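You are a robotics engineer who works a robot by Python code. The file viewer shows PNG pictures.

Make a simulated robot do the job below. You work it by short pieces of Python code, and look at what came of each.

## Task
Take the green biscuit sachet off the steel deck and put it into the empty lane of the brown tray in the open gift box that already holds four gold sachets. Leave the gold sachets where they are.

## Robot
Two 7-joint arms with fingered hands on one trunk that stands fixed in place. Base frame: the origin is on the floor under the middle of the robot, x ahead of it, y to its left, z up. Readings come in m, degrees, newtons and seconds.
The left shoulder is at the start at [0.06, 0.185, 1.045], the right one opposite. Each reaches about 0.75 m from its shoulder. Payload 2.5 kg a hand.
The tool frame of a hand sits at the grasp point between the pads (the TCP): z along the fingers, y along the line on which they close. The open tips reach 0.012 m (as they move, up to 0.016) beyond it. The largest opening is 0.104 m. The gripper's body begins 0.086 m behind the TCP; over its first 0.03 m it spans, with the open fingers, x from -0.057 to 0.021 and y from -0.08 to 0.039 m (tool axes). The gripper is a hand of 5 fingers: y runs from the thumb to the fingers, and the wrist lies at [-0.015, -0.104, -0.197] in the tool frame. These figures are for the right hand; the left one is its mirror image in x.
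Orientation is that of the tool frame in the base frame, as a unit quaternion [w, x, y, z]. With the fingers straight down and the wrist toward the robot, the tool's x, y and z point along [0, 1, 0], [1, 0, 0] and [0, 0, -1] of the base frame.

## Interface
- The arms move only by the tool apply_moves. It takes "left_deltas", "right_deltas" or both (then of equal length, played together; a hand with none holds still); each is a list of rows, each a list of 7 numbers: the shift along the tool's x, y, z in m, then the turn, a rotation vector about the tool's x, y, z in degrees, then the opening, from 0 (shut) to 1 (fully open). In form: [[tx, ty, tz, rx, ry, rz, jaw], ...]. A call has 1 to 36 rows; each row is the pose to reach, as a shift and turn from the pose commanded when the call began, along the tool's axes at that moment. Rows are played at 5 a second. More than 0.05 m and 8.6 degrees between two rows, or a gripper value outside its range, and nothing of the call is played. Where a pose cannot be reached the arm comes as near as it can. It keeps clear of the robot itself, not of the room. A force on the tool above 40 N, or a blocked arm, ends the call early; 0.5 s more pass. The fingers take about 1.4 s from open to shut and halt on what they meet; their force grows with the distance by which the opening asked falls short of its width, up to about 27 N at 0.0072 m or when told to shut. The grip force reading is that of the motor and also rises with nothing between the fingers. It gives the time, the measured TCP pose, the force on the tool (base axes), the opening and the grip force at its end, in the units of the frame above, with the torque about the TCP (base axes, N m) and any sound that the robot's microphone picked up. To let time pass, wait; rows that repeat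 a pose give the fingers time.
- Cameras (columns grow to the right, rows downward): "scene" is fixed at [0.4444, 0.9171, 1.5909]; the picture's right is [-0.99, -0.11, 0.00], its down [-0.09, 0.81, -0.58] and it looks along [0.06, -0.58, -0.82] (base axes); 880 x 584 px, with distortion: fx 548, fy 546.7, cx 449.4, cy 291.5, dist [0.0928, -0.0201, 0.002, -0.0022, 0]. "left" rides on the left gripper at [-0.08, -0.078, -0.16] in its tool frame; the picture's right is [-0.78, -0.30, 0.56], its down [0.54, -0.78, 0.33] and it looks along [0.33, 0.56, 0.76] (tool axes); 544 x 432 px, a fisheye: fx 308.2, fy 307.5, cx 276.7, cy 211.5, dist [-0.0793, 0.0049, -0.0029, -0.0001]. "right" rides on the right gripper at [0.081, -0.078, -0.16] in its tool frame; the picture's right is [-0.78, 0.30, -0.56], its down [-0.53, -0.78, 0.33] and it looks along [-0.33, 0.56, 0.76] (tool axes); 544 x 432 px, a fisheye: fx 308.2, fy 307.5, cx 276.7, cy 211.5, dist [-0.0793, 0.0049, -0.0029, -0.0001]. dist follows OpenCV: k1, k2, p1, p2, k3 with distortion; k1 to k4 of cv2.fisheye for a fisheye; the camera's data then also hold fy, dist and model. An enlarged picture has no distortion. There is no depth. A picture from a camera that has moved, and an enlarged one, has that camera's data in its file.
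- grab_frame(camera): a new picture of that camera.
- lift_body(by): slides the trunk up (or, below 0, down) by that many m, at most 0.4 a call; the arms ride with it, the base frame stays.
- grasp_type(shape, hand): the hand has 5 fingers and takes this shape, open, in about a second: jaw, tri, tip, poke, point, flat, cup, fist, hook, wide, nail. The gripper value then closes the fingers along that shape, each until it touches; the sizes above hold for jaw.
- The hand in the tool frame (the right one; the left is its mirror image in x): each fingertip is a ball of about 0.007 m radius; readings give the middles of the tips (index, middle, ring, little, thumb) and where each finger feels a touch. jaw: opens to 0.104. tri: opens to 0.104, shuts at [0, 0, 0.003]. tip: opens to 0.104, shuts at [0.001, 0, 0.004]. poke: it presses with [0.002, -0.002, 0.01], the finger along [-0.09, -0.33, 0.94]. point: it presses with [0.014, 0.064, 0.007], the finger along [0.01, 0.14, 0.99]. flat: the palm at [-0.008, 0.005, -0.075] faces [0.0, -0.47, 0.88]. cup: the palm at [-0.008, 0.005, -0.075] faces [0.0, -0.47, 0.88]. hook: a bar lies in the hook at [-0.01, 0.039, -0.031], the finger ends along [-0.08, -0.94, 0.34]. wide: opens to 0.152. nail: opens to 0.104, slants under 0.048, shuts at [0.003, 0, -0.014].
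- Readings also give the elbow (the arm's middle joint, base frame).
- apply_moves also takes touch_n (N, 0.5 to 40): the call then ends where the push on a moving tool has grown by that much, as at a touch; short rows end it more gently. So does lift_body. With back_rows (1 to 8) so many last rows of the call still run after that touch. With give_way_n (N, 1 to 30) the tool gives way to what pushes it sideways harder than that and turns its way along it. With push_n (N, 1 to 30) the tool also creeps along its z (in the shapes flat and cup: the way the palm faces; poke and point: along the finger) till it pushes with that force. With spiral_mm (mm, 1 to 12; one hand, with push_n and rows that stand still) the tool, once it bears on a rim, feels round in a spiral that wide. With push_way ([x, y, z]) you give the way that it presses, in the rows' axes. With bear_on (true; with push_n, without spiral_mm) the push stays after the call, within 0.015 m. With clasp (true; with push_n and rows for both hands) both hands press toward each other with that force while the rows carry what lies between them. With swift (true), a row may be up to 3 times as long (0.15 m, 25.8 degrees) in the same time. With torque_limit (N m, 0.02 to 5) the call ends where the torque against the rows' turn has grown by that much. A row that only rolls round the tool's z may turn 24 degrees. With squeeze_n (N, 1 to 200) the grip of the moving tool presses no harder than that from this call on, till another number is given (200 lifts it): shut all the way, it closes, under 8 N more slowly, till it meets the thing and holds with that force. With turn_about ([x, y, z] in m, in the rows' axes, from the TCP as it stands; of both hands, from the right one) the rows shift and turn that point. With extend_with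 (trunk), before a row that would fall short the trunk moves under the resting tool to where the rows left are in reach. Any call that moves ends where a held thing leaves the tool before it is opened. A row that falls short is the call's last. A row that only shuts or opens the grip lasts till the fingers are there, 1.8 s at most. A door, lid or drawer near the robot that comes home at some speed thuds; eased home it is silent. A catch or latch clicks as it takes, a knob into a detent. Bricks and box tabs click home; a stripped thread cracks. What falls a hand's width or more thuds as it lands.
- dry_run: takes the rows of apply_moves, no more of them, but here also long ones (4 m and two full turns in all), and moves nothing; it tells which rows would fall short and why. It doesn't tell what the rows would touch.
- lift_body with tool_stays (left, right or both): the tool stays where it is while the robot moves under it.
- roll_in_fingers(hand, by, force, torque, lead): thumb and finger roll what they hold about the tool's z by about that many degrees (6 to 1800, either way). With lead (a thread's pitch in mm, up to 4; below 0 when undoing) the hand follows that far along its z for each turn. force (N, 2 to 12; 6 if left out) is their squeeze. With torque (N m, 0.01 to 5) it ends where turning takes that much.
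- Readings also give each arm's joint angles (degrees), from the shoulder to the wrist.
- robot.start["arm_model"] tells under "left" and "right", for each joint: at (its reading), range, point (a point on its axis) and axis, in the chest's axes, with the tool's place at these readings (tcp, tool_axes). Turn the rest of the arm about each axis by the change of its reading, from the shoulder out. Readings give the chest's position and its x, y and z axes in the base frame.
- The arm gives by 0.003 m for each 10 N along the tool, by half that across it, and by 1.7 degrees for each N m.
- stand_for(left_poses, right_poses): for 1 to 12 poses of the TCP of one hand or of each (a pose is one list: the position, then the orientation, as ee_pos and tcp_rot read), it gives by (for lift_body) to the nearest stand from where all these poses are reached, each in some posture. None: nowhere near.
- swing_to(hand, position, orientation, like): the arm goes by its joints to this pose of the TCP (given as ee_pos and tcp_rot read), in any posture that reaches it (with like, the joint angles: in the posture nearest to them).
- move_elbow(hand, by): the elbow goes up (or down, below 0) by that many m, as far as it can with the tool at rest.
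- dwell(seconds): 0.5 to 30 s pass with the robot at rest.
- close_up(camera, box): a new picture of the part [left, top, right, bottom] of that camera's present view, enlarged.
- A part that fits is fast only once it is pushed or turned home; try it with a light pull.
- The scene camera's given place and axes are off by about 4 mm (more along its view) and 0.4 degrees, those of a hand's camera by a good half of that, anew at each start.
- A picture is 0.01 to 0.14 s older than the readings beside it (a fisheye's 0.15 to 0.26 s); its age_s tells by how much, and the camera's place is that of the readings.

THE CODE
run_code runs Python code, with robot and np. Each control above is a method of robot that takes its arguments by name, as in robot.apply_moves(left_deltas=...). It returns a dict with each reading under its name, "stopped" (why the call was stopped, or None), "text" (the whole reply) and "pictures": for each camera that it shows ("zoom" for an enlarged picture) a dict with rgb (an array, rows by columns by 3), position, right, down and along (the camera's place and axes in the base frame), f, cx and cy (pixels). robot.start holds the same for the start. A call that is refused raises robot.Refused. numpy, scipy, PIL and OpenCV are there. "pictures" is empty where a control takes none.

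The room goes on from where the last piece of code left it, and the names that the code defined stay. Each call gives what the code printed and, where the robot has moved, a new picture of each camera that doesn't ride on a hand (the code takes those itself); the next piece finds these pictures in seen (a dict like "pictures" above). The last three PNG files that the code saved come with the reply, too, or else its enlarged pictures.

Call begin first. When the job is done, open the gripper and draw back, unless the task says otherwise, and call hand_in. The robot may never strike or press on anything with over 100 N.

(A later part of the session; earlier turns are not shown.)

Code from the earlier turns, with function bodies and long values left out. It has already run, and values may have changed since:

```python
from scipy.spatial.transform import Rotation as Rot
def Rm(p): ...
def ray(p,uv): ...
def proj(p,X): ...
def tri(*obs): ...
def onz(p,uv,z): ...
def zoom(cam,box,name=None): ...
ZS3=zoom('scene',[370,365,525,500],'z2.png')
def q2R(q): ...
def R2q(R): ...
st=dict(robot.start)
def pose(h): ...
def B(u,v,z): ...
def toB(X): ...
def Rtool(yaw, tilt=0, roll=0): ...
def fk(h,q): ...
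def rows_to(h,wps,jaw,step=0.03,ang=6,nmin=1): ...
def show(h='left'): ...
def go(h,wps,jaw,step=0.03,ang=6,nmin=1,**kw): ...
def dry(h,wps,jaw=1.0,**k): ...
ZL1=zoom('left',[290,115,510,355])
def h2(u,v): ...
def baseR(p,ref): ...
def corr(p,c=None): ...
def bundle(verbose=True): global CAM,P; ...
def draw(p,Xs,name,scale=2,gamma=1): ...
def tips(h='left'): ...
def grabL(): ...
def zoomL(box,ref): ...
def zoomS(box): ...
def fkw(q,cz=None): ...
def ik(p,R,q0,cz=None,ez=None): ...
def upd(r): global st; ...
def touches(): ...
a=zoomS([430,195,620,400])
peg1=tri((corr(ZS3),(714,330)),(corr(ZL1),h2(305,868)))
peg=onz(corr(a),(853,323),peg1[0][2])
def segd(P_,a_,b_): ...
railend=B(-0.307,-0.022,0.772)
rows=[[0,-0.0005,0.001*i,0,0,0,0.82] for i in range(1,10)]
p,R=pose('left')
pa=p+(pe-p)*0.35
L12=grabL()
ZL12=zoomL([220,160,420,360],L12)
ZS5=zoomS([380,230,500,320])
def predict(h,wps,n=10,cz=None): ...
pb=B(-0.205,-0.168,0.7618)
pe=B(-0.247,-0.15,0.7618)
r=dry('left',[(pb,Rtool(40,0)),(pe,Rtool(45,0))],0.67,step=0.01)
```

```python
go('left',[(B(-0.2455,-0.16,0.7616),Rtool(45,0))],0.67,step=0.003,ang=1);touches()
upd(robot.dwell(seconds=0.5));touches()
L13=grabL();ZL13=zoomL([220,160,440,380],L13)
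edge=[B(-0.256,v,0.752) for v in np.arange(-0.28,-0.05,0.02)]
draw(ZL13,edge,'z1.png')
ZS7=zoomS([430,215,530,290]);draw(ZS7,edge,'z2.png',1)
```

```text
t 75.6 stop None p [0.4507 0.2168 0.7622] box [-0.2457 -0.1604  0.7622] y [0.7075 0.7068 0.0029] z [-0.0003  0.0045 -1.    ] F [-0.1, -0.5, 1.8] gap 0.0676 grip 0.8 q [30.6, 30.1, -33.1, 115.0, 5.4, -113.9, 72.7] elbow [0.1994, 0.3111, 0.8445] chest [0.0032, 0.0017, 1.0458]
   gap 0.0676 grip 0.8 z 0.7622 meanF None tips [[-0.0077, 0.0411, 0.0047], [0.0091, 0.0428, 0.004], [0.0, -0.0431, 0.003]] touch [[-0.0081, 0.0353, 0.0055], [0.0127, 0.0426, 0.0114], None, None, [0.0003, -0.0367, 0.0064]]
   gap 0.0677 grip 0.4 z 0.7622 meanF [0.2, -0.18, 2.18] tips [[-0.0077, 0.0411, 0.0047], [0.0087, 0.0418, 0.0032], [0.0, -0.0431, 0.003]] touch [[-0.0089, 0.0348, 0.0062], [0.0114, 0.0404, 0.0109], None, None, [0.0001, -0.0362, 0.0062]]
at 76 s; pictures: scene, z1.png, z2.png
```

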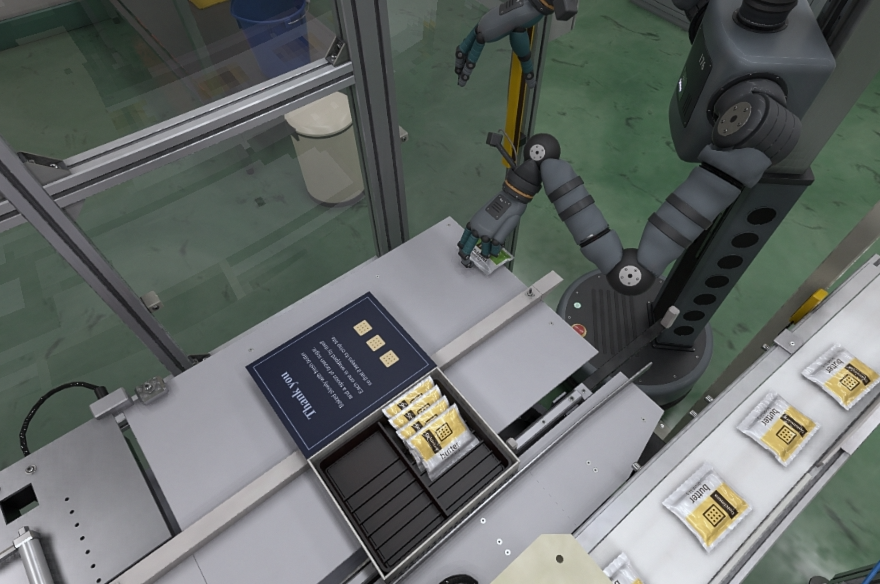

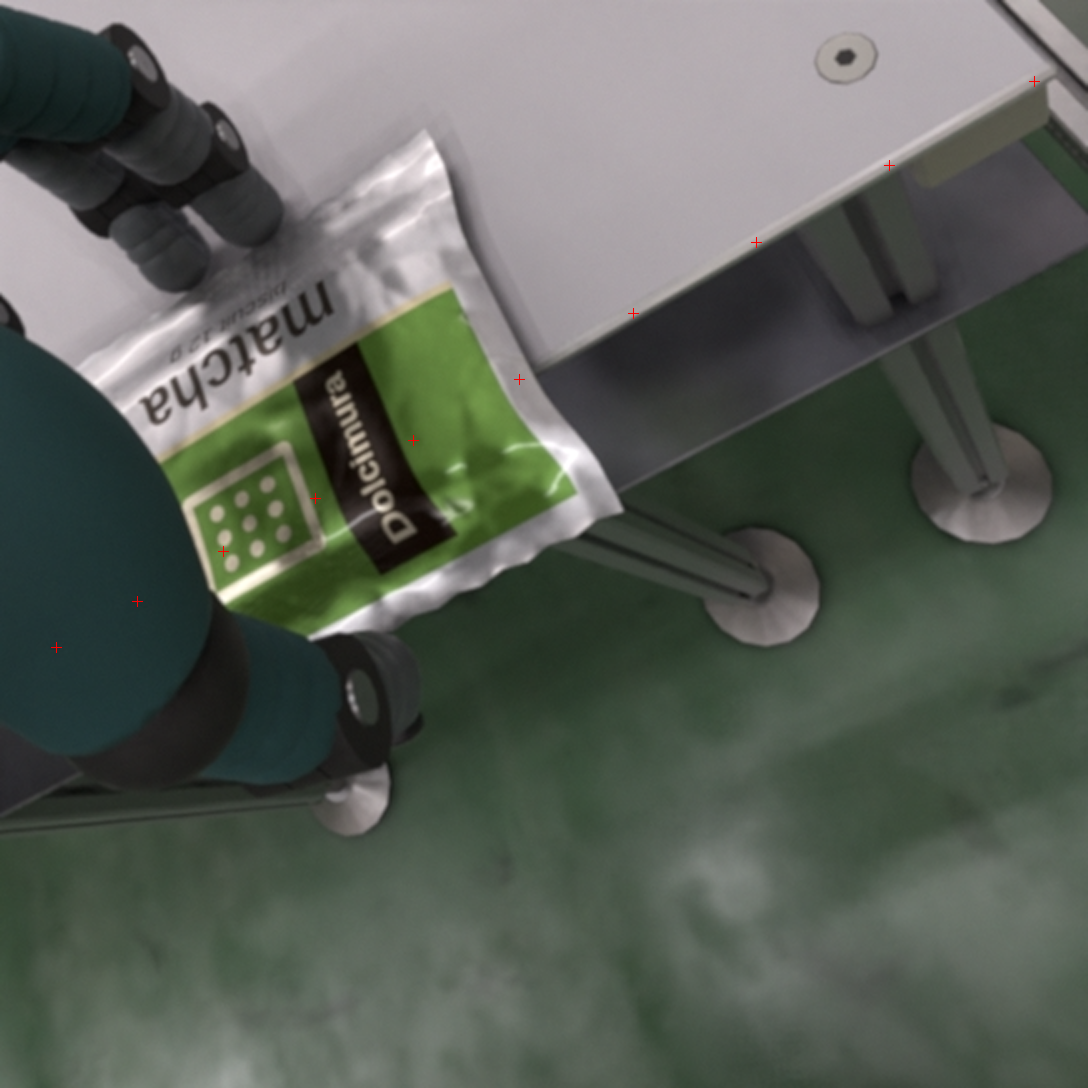

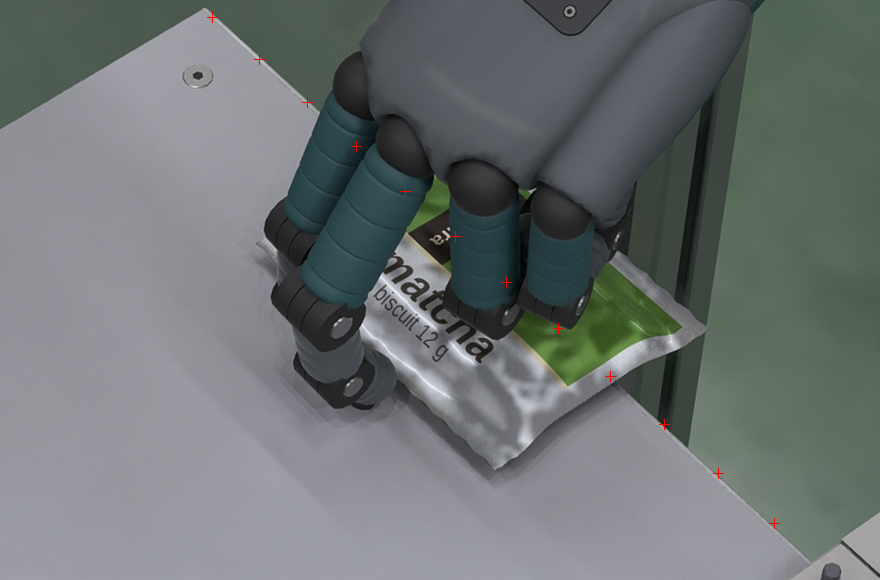

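```python
for k,(p_,uv) in {'A':(ZL13,h2(427,129)),'B':(ZL13,h2(624,513)),'C':(ZS7,(706,326)),'D':(ZS7,(497,469))}.items(): print(k,toB(onz(corr(p_),uv,0.757)))
print('edge',toB(onz(corr(ZL13),h2(633,311),0.752)),toB(onz(corr(ZS7),(664,425),0.752)))
for j in (0.72,0.78,0.86):
    upd(robot.apply_moves(left_deltas=[[0,0,0,0,0,0,j]]*3));touches()
r=dry('left',[(B(-0.225,-0.16,0.80),Rtool(45,10))],0.86,step=0.005)
predict('left',[(B(-0.2455,-0.16,0.785),Rtool(45,5))])
ZS7=zoomS([430,215,530,290]);draw(ZS7,edge,'z2.png',1)
```

```text
A [-0.2105 -0.2065  0.757 ]
B [-0.2824 -0.2059  0.757 ]
C [-0.2828 -0.1138  0.757 ]
D [-0.2114 -0.113   0.757 ]
edge [-0.2557 -0.2201  0.752 ] [-0.2559 -0.0997  0.752 ]
   gap 0.0733 grip 0.0 z 0.7615 meanF [-0.01, -0.53, 1.47] tips [[-0.0077, 0.0431, 0.0024], [0.0092, 0.0458, 0.0032], [0.0004, -0.0449, 0.0031]] touch [None, [0.011, 0.0457, 0.0117], None, None, None]
   gap 0.0822 grip 0.1 z 0.7618 meanF [-0.36, -0.4, 2.19] tips [[-0.0078, 0.0478, 0.0042], [0.0092, 0.0501, 0.0031], [0.0007, -0.0492, 0.003]] touch [None, [0.0107, 0.0504, 0.0118], None, None, None]
   gap 0.0892 grip 0.1 z 0.7613 meanF [0.01, -0.44, 2.04] tips [[-0.0075, 0.0516, 0.0043], [0.0088, 0.0544, 0.0041], [0.0005, -0.0537, 0.0035]] touch [None, [0.0118, 0.0559, 0.012], None, None, None]
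every row is in reach
left fingertips at the last pose, as now bent (base frame): [[0.508, 0.262, 0.805], [0.498, 0.276, 0.805], [0.437, 0.237, 0.853], [0.427, 0.244, 0.859], [0.429, 0.195, 0.788]]
[  48.   42.  -56.  118.   21. -114.   93.] 0.0 elbow [-0.309  0.096  0.914] peg 0.18 rail 0.168
at 80 s; pictures: scene, z2.png
```

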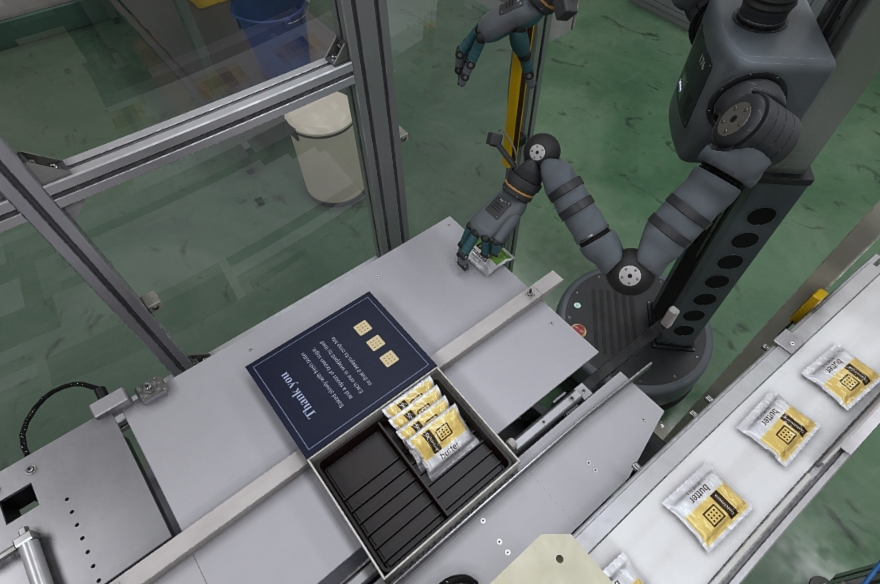

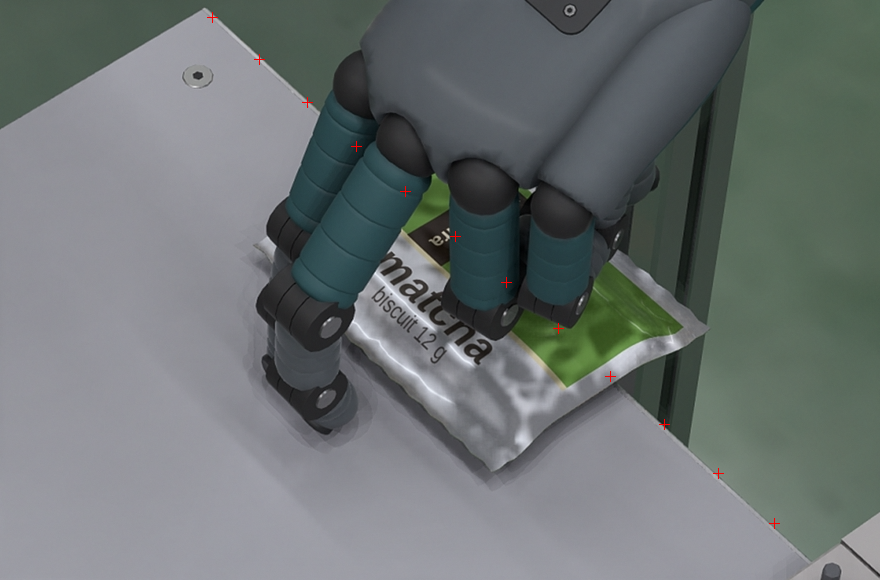

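```python
upd(robot.lift_body(by=0.07));show()
w=[(B(-0.25,-0.16,0.84),Rtool(45,25)),(B(-0.29,-0.16,0.83),Rtool(45,50)),(B(-0.32,-0.16,0.80),Rtool(45,70)),(B(-0.315,-0.16,0.762),Rtool(45,72)),(B(-0.265,-0.16,0.7555),Rtool(45,72))]
predict('left',w)
r=dry('left',w,0.45)
ZS7=zoomS([430,215,530,290]);draw(ZS7,edge,'z2.png',1)
```

```text
t 81.4 stop None p [0.4522 0.2172 0.8305] box [-0.2444 -0.1612  0.8305] y [ 0.7075  0.7068 -0.0008] z [-0.0018  0.0008 -1.    ] F [0.3, 0.8, 0.7] gap 0.0882 grip 0.0 q [31.2, 30.8, -34.0, 114.8, 6.5, -113.8, 73.8] elbow [0.196, 0.3158, 0.9198] chest [0.0031, 0.0011, 1.1149]
[  28.   31.  -52.  120.  -23. -114.   81.] 0.0 elbow [-0.369  0.095  0.91 ] peg 0.153 rail 0.182
[  19.   24.  -67.  110.  -62. -114.   86.] 0.0 elbow [-0.417  0.094  0.877] peg 0.121 rail 0.179
[  12.   15.  -71.   84.  -85. -114.   99.] 0.0 elbow [-0.464  0.084  0.857] peg 0.126 rail 0.194
[  12.   11.  -70.   69.  -84. -113.  111.] 0.0 elbow [-0.478  0.07   0.854] peg 0.14 rail 0.196
[  16.   13.  -67.   65.  -80. -108.  116.] 0.0 elbow [-0.458  0.068  0.86 ] peg 0.135 rail 0.166
every row is in reach
left fingertips at the last pose, as now bent (base frame): [[0.456, 0.212, 0.804], [0.444, 0.224, 0.804], [0.38, 0.183, 0.766], [0.367, 0.186, 0.768], [0.426, 0.194, 0.705]]
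at 81 s; pictures: scene, z2.png
```

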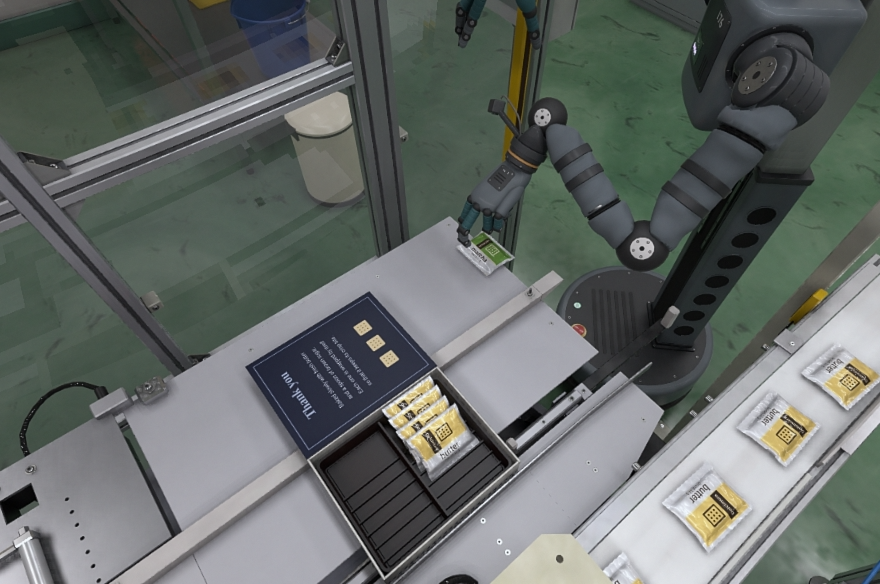

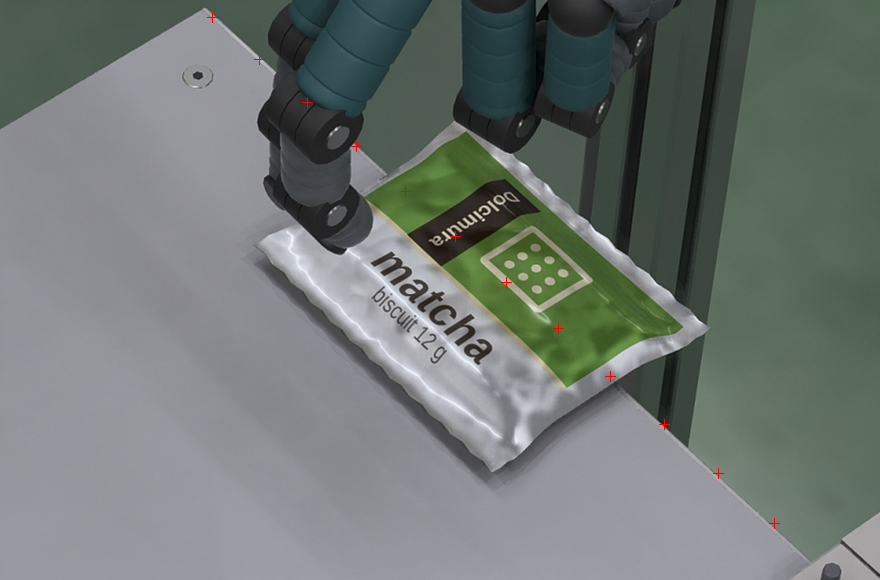

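```python
go('left',w[:3],0.45,step=0.015,ang=4)
go('left',[(B(-0.32,-0.16,0.757),Rtool(45,72))],0.45,step=0.008,touch_n=4)
upd(robot.dwell(seconds=0.6));show();print(toB(tips()))
L14=grabL();draw(L14,[],'z1.png')
ZL14=zoomL([220,140,420,340],L14);draw(ZL14,edge+list(tips()[[0,1,4]]),'z2.png')
ZS8=zoomS([440,180,600,300]);draw(ZS8,[],'z3.png',1)
```

```text
t 86.3 stop None p [0.397  0.1635 0.801 ] box [-0.3214 -0.1602  0.801 ] y [0.2448 0.2468 0.9376] z [ 0.6612  0.6648 -0.3476] F [-0.2, -0.8, -0.2] gap 0.0474 grip 0.1 q [8.0, 13.0, -64.1, 84.0, -90.0, -109.1, 99.4] elbow [0.1066, 0.2269, 0.8527] chest [0.0035, 0.0008, 1.1152]
t 88.4 stop None p [0.3978 0.1664 0.7573] box [-0.3188 -0.1587  0.7573] y [0.2169 0.2152 0.9522] z [ 0.6766  0.67   -0.3056] F [-0.2, 0.1, -0.2] gap 0.0474 grip 0.1 q [7.0, 7.5, -61.0, 66.8, -92.6, -107.7, 112.1] elbow [0.1021, 0.2064, 0.8496] chest [0.0036, 0.0006, 1.1146]
t 89.0 stop None p [0.3976 0.1662 0.7573] box [-0.319  -0.1587  0.7573] y [0.2188 0.2162 0.9515] z [ 0.6755  0.6701 -0.3076] F [0.6, 0.8, 0.5] gap 0.0474 grip 0.0 q [6.9, 7.6, -61.0, 67.0, -92.6, -107.6, 112.0] elbow [0.1021, 0.2064, 0.8496] chest [0.0036, 0.0006, 1.1146]
[[-0.3051 -0.1664  0.785 ]
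 [-0.3056 -0.1508  0.7841]
 [-0.3737 -0.1338  0.767 ]
 [-0.3809 -0.122   0.7696]
 [-0.3265 -0.1588  0.7258]]
at 89 s; pictures: scene, z1.png, z2.png, z3.png
```

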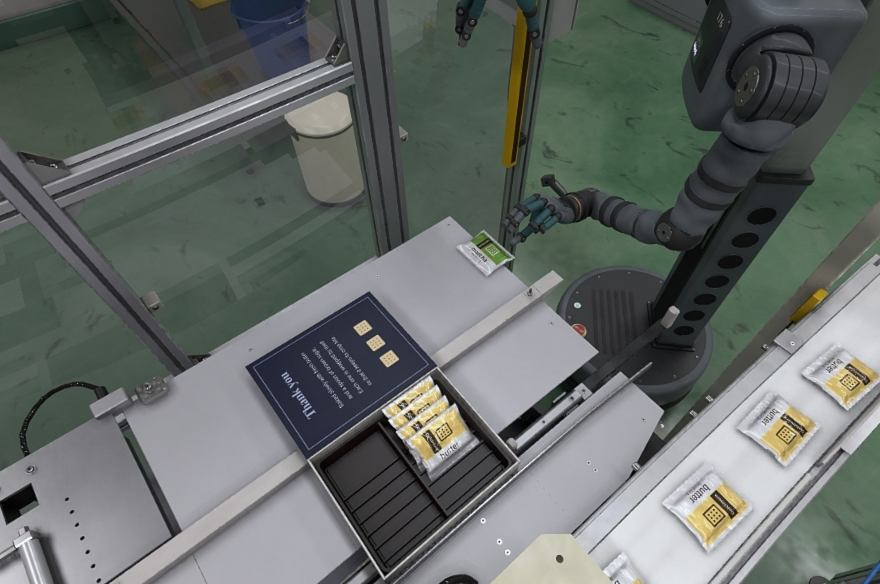

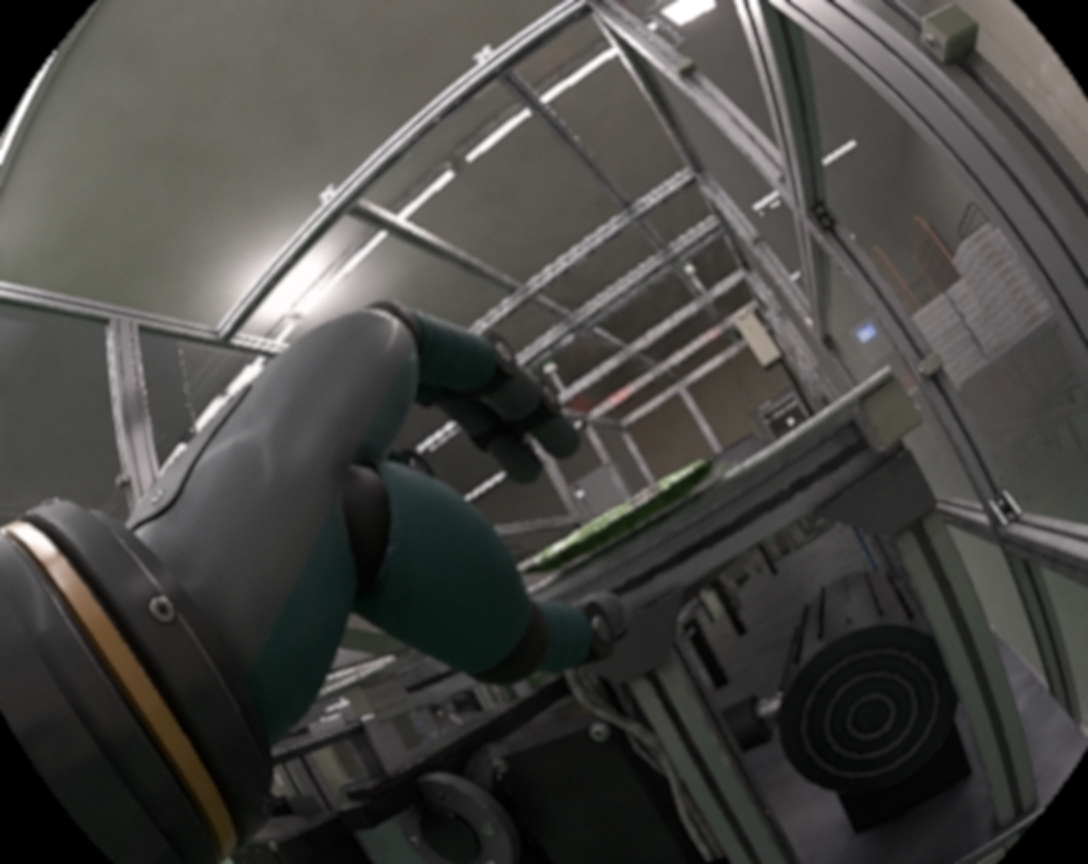

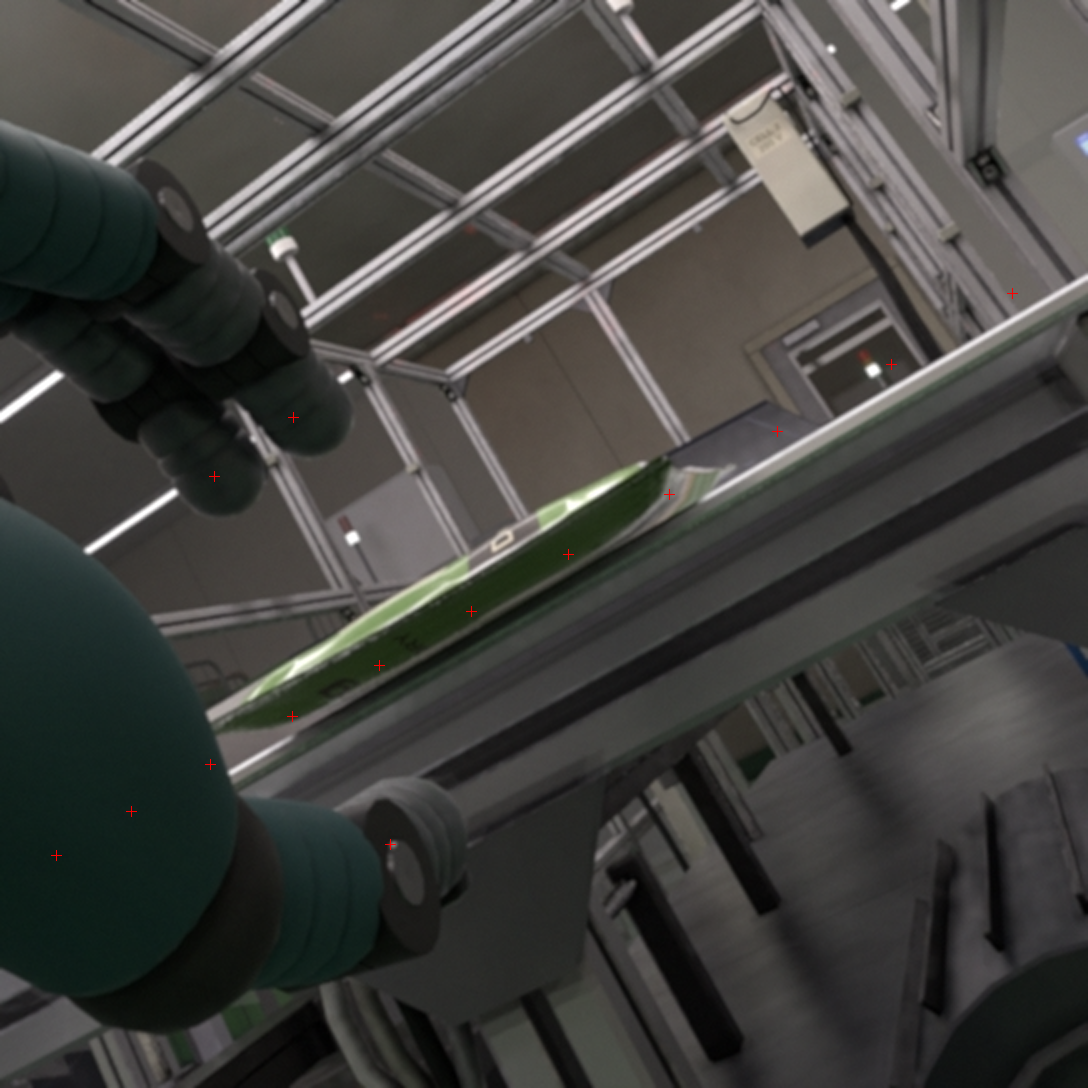

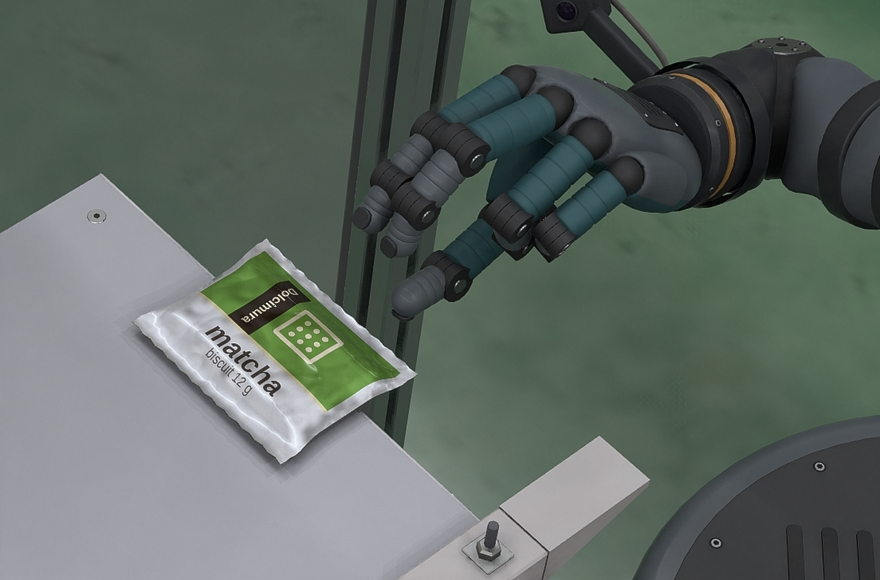

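```python
go('left',[(B(-0.285,-0.16,0.7553),Rtool(45,72))],0.45,step=0.006,touch_n=3)
go('left',[(B(-0.2645,-0.16,0.7553),Rtool(45,72))],0.45,step=0.003,touch_n=2)
upd(robot.apply_moves(left_deltas=[[0,0,0,0,0,0,0.25]]*4,squeeze_n=3));show();touches();print(toB(tips()))
upd(robot.dwell(seconds=0.5))
L14=grabL()
ZL14=zoomL([220,170,380,330],L14);draw(ZL14,[],'z2.png')
ZS8=zoomS([445,205,555,290]);draw(ZS8,[],'z3.png',1)
```

```text
t 90.9 stop None p [0.4226 0.1907 0.7535] box [-0.284  -0.159   0.7535] y [0.2168 0.2172 0.9517] z [ 0.6723  0.6737 -0.3069] F [0.3, 0.1, 0.4] gap 0.0474 grip 0.0 q [9.7, 9.1, -58.6, 64.6, -90.0, -104.2, 114.5] elbow [0.1122, 0.2115, 0.85] chest [0.0037, 0.0007, 1.1146]
t 92.8 stop None p [0.437  0.2037 0.7553] box [-0.2647 -0.16    0.7553] y [0.2168 0.2172 0.9517] z [ 0.6723  0.6737 -0.3069] F [0.0, -0.1, 0.6] gap 0.0474 grip 0.0 q [11.0, 10.4, -57.4, 64.3, -88.8, -102.2, 115.1] elbow [0.123, 0.2161, 0.8537] chest [0.0038, 0.0008, 1.1146]
t 94.4 stop None p [0.4372 0.2033 0.7553] box [-0.2648 -0.1604  0.7553] y [0.2167 0.2176 0.9517] z [ 0.6704  0.6754 -0.3071] F [-0.4, -0.4, -1.1] gap 0.0262 grip 0.1 q [11.0, 10.3, -57.4, 64.2, -88.8, -102.2, 115.2] elbow [0.123, 0.2161, 0.8537] chest [0.0038, 0.0008, 1.1146]
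   gap 0.0262 grip 0.1 z 0.7553 meanF [0.19, -0.06, -0.09] tips [[-0.0085, 0.0198, 0.0046], [0.009, 0.0199, 0.004], [0.0005, -0.0204, 0.0034]] touch None
[[-0.2543 -0.1689  0.7727]
 [-0.2549 -0.1514  0.773 ]
 [-0.3198 -0.1354  0.7658]
 [-0.3265 -0.1237  0.766 ]
 [-0.2678 -0.1599  0.7348]]
at 95 s; pictures: scene, z2.png, z3.png
```

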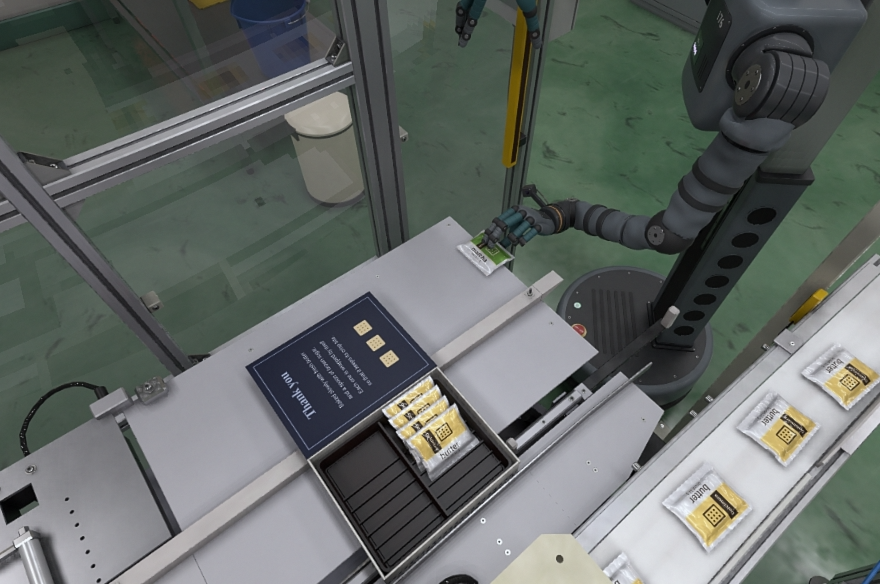

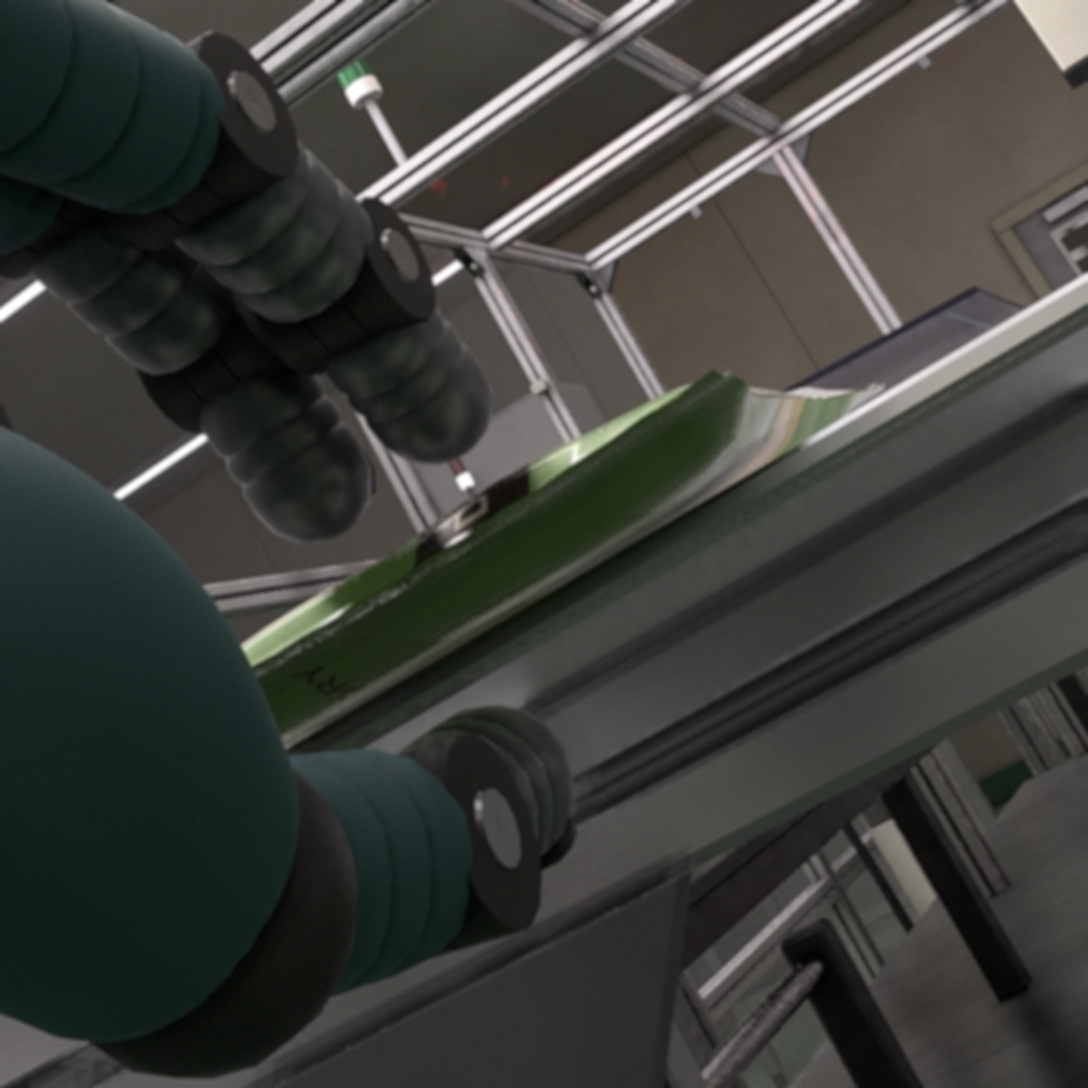

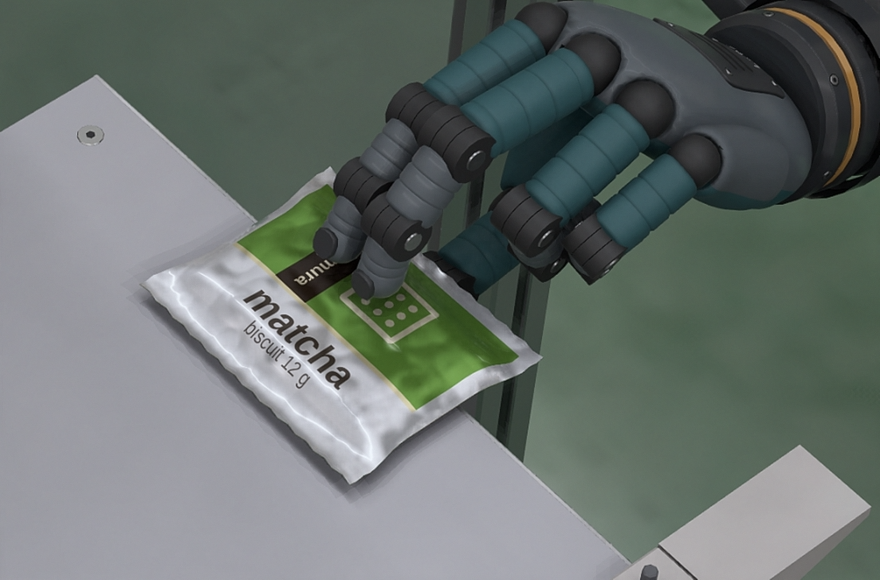

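```python
go('left',[(B(-0.2638,-0.16,0.7566),Rtool(45,72))],0.25,nmin=3,touch_n=3)
upd(robot.apply_moves(left_deltas=[[0,0,0,0,0,0,0.15]]*3,squeeze_n=3));touches()
upd(robot.apply_moves(left_deltas=[[0,0,0,0,0,0,0.0]]*4,squeeze_n=3));show();touches()
upd(robot.dwell(seconds=0.8));touches();print(toB(tips()))
L14=grabL()
ZL14=zoomL([220,170,380,330],L14);draw(ZL14,[],'z2.png')
ZS8=zoomS([445,205,555,290]);draw(ZS8,[],'z3.png',1)
```

```text
t 95.9 stop None p [0.4375 0.2046 0.7579] box [-0.2637 -0.1597  0.7579] y [0.2167 0.2176 0.9517] z [ 0.6704  0.6754 -0.3071] F [0.3, 0.1, 0.1] gap 0.0262 grip 0.0 q [10.9, 10.7, -57.4, 64.9, -88.8, -102.2, 114.8] elbow [0.121, 0.2179, 0.8534] chest [0.0038, 0.0008, 1.1146]
   gap 0.0164 grip 0.0 z 0.7579 meanF [-0.08, 0.03, 0.1] tips [[-0.0083, 0.0146, 0.0037], [0.0076, 0.0148, 0.0037], [-0.0002, -0.016, 0.0026]] touch None
t 98.6 stop None p [0.4374 0.2045 0.758 ] box [-0.2638 -0.1597  0.758 ] y [0.2167 0.2176 0.9517] z [ 0.6704  0.6754 -0.3071] F [-0.8, 0.1, 0.8] gap 0.0082 grip 2.6 q [10.9, 10.7, -57.4, 64.9, -88.8, -102.2, 114.8] elbow [0.121, 0.2179, 0.8534] chest [0.0037, 0.0007, 1.1146]
   gap 0.0082 grip 2.6 z 0.758 meanF [0.15, -0.05, 0.33] tips [[-0.0092, 0.0111, 0.0038], [0.0098, 0.0107, 0.0049], [-0.0001, -0.0115, 0.0033]] touch [[-0.0094, 0.0044, 0.0063], [0.0088, 0.0061, 0.0054], None, None, [-0.0005, -0.0054, 0.0013]]
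   gap 0.0082 grip 3.5 z 0.758 meanF [-0.12, -0.1, -0.31] tips [[-0.0092, 0.0111, 0.0038], [0.0098, 0.0107, 0.0049], [-0.0001, -0.0115, 0.0033]] touch [[-0.0093, 0.0054, 0.006], [0.0092, 0.0049, 0.0053], None, None, [-0.0002, -0.0062, 0.0011]]
[[-0.2568 -0.1689  0.7674]
 [-0.2559 -0.1499  0.7667]
 [-0.3224 -0.1362  0.771 ]
 [-0.3288 -0.1236  0.7717]
 [-0.2642 -0.1598  0.746 ]]
at 99 s; pictures: scene, z2.png, z3.png
```

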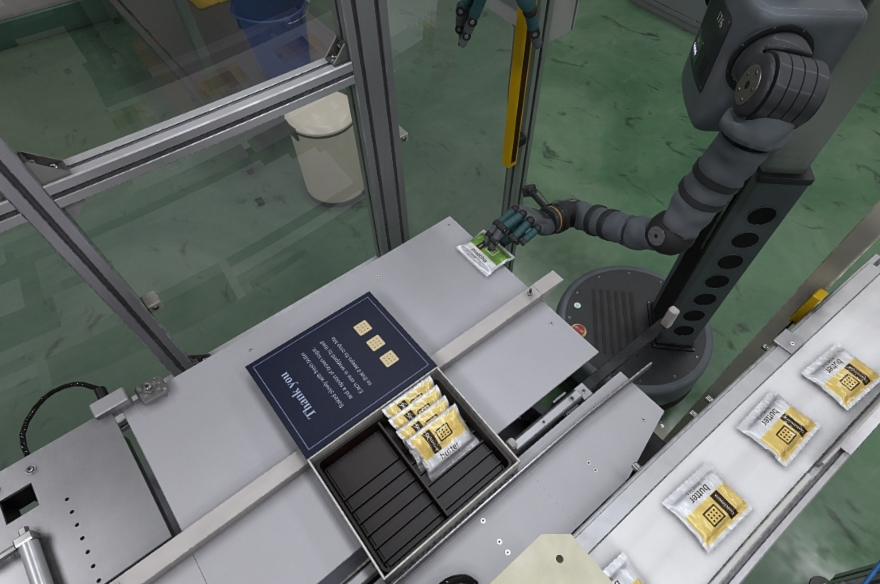

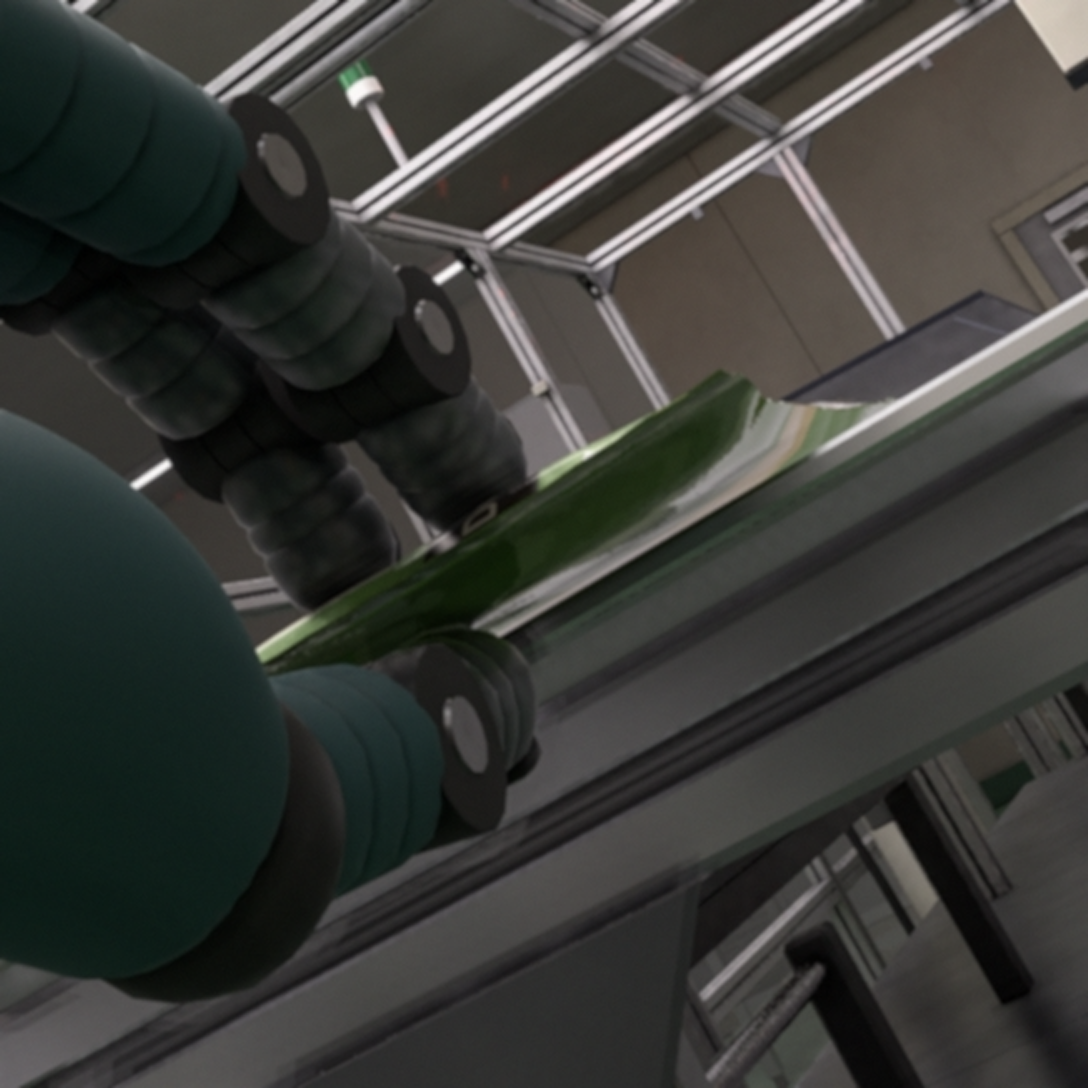

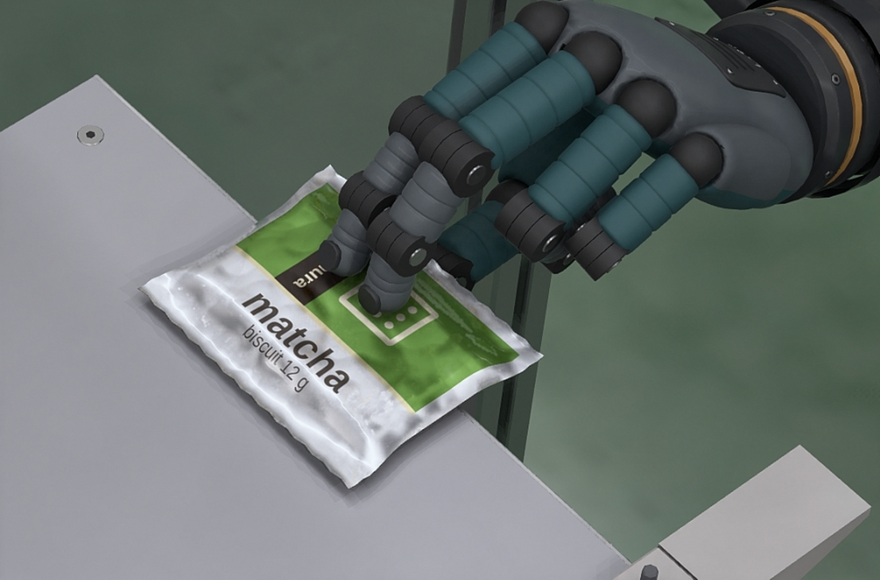

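```python
go('left',[(B(-0.2655,-0.16,0.766),Rtool(45,72)),(B(-0.2655,-0.16,0.79),Rtool(45,72))],0.0,step=0.003,touch_n=5);touches()
if st['stopped'] is None:
    go('left',[(B(-0.235,-0.16,0.82),Rtool(45,65))],0.0,step=0.006,ang=2);touches()
upd(robot.dwell(seconds=1.0));touches()
L15=grabL()
ZL15=zoomL([220,170,400,350],L15);draw(ZL15,[],'z2.png')
ZS9=zoomS([425,190,545,285]);draw(ZS9,[],'z3.png',1)
```

```text
t 102.2 stop None p [0.4374 0.2021 0.7895] box [-0.2655 -0.1614  0.7895] y [0.2199 0.2183 0.9508] z [ 0.6769  0.6677 -0.3099] F [0.9, 0.6, -0.7] gap 0.0081 grip 2.7 q [9.8, 14.6, -57.2, 76.9, -89.3, -101.4, 106.7] elbow [0.1164, 0.2378, 0.8552] chest [0.0037, 0.0009, 1.1146]
   gap 0.0081 grip 2.7 z 0.7895 meanF None tips [[-0.0092, 0.0111, 0.0038], [0.0089, 0.01, 0.0046], [-0.0001, -0.0115, 0.0033]] touch [[-0.0085, 0.005, 0.0056], [0.0089, 0.0045, 0.0043], None, None, [0.0001, -0.0062, 0.0026]]
t 104.4 stop None p [0.457  0.2255 0.8196] box [-0.2351 -0.1587  0.8196] y [0.3044 0.3024 0.9033] z [ 0.6384  0.6391 -0.429 ] F [0.0, 0.3, -0.2] gap 0.0084 grip 2.8 q [10.3, 20.0, -52.1, 91.9, -80.8, -95.7, 96.2] elbow [0.1172, 0.2619, 0.864] chest [0.0039, 0.001, 1.1146]
   gap 0.0084 grip 2.8 z 0.8196 meanF None tips [[-0.0078, 0.011, 0.0039], [0.0089, 0.01, 0.0046], [-0.0001, -0.0115, 0.0033]] touch [[-0.0077, 0.0036, 0.004], [0.0088, 0.0041, 0.0048], None, None, [-0.0004, -0.0058, 0.002]]
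   gap 0.0084 grip 2.9 z 0.8195 meanF [-0.14, 0.19, -0.11] tips [[-0.0078, 0.011, 0.0039], [0.0089, 0.01, 0.0046], [-0.0001, -0.0115, 0.0033]] touch [[-0.0083, 0.005, 0.0038], [0.0092, 0.004, 0.0047], None, None, [0.0002, -0.0062, 0.0014]]
at 105 s; pictures: scene, z2.png, z3.png
```

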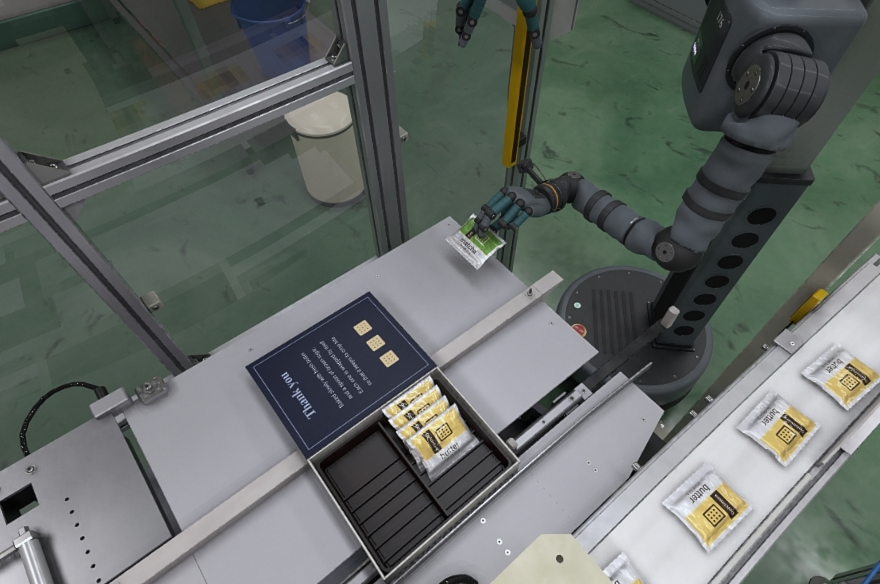

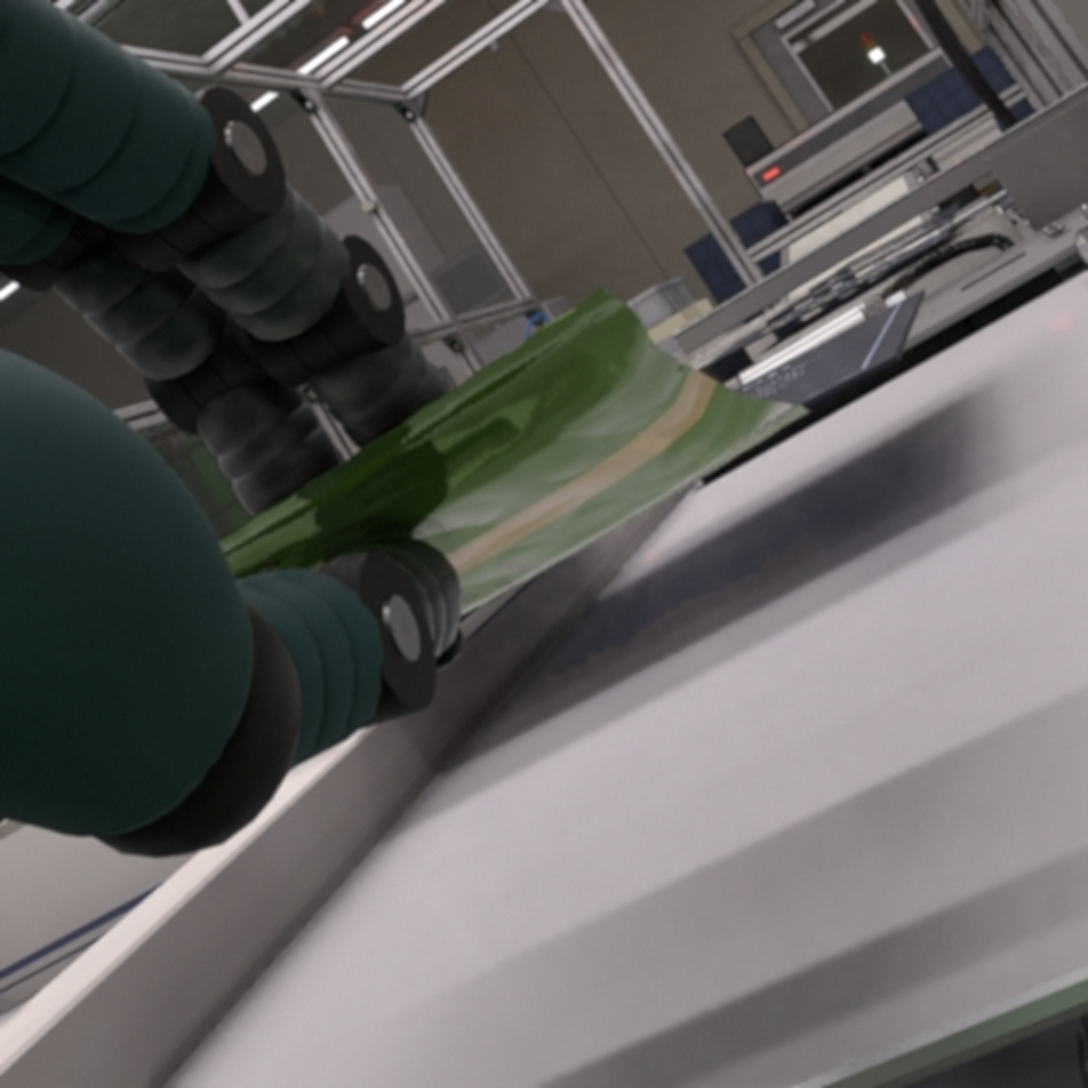

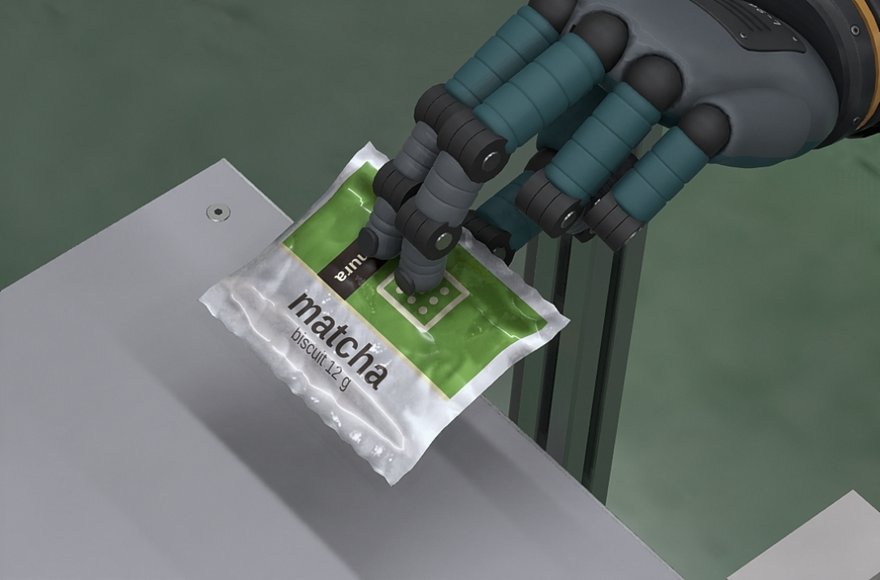

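```python
p,R=pose('left')
nB,e1=tri((corr(ZL15),h2(602,289)),(corr(ZS9),(370,141)));fA,e2=tri((corr(ZL15),h2(809,410)),(corr(ZS9),(198,299)))
print(R.T@(nB-p),e1,R.T@(fA-p),e2,np.linalg.norm(nB-fA))
# other two corners: on the plane through these, containing tool x
n=np.cross(R[:,0],fA-nB);n/=np.linalg.norm(n)
def onplane(pic,uv,X,n):
    o,d=ray(corr(pic),uv);return o+d*((X-o)@n)/(d@n)
nC=onplane(ZS9,(570,320),nB,n);fD=onplane(ZS9,(391,486),nB,n);print(R.T@(nC-p),R.T@(fD-p))
SC=np.array([R.T@(x-p) for x in (fA,nB,nC,fD)])
w=[(B(-0.17,-0.14,0.89),Rtool(45,48)),(B(-0.08,0.0,0.93),Rtool(45,45)),(B(0.02,0.11,0.94),Rtool(45,45))]
predict('left',w)
r=dry('left',w,0.0)
```

```text
[-0.0465 -0.0023 -0.0186] [0.0009, 0.0009] [-0.0468  0.0045  0.0549] [0.0009, 0.0009] 0.0737973397548824
[ 0.0466 -0.0022 -0.0176] [0.0463 0.0046 0.0562]
[ 15.  30. -36. 115. -51. -91.  73.] 0.0 elbow [-0.401  0.123  0.887] peg 0.118 rail 0.171
[ -8.  60.  -3. 123. -21. -76.  81.] 0.0 elbow [-0.379  0.255  0.977] peg 0.215 rail 0.229
[-27.  66.  25. 100. -10. -45.  82.] 0.0 elbow [-0.39   0.29   1.014] peg 0.261 rail 0.299
every row is in reach
left fingertips at the last pose, as now bent (base frame): [[0.459, 0.596, 0.946], [0.447, 0.608, 0.946], [0.395, 0.579, 0.98], [0.385, 0.584, 0.983], [0.442, 0.591, 0.931]]
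at 105 s; pictures: scene
```

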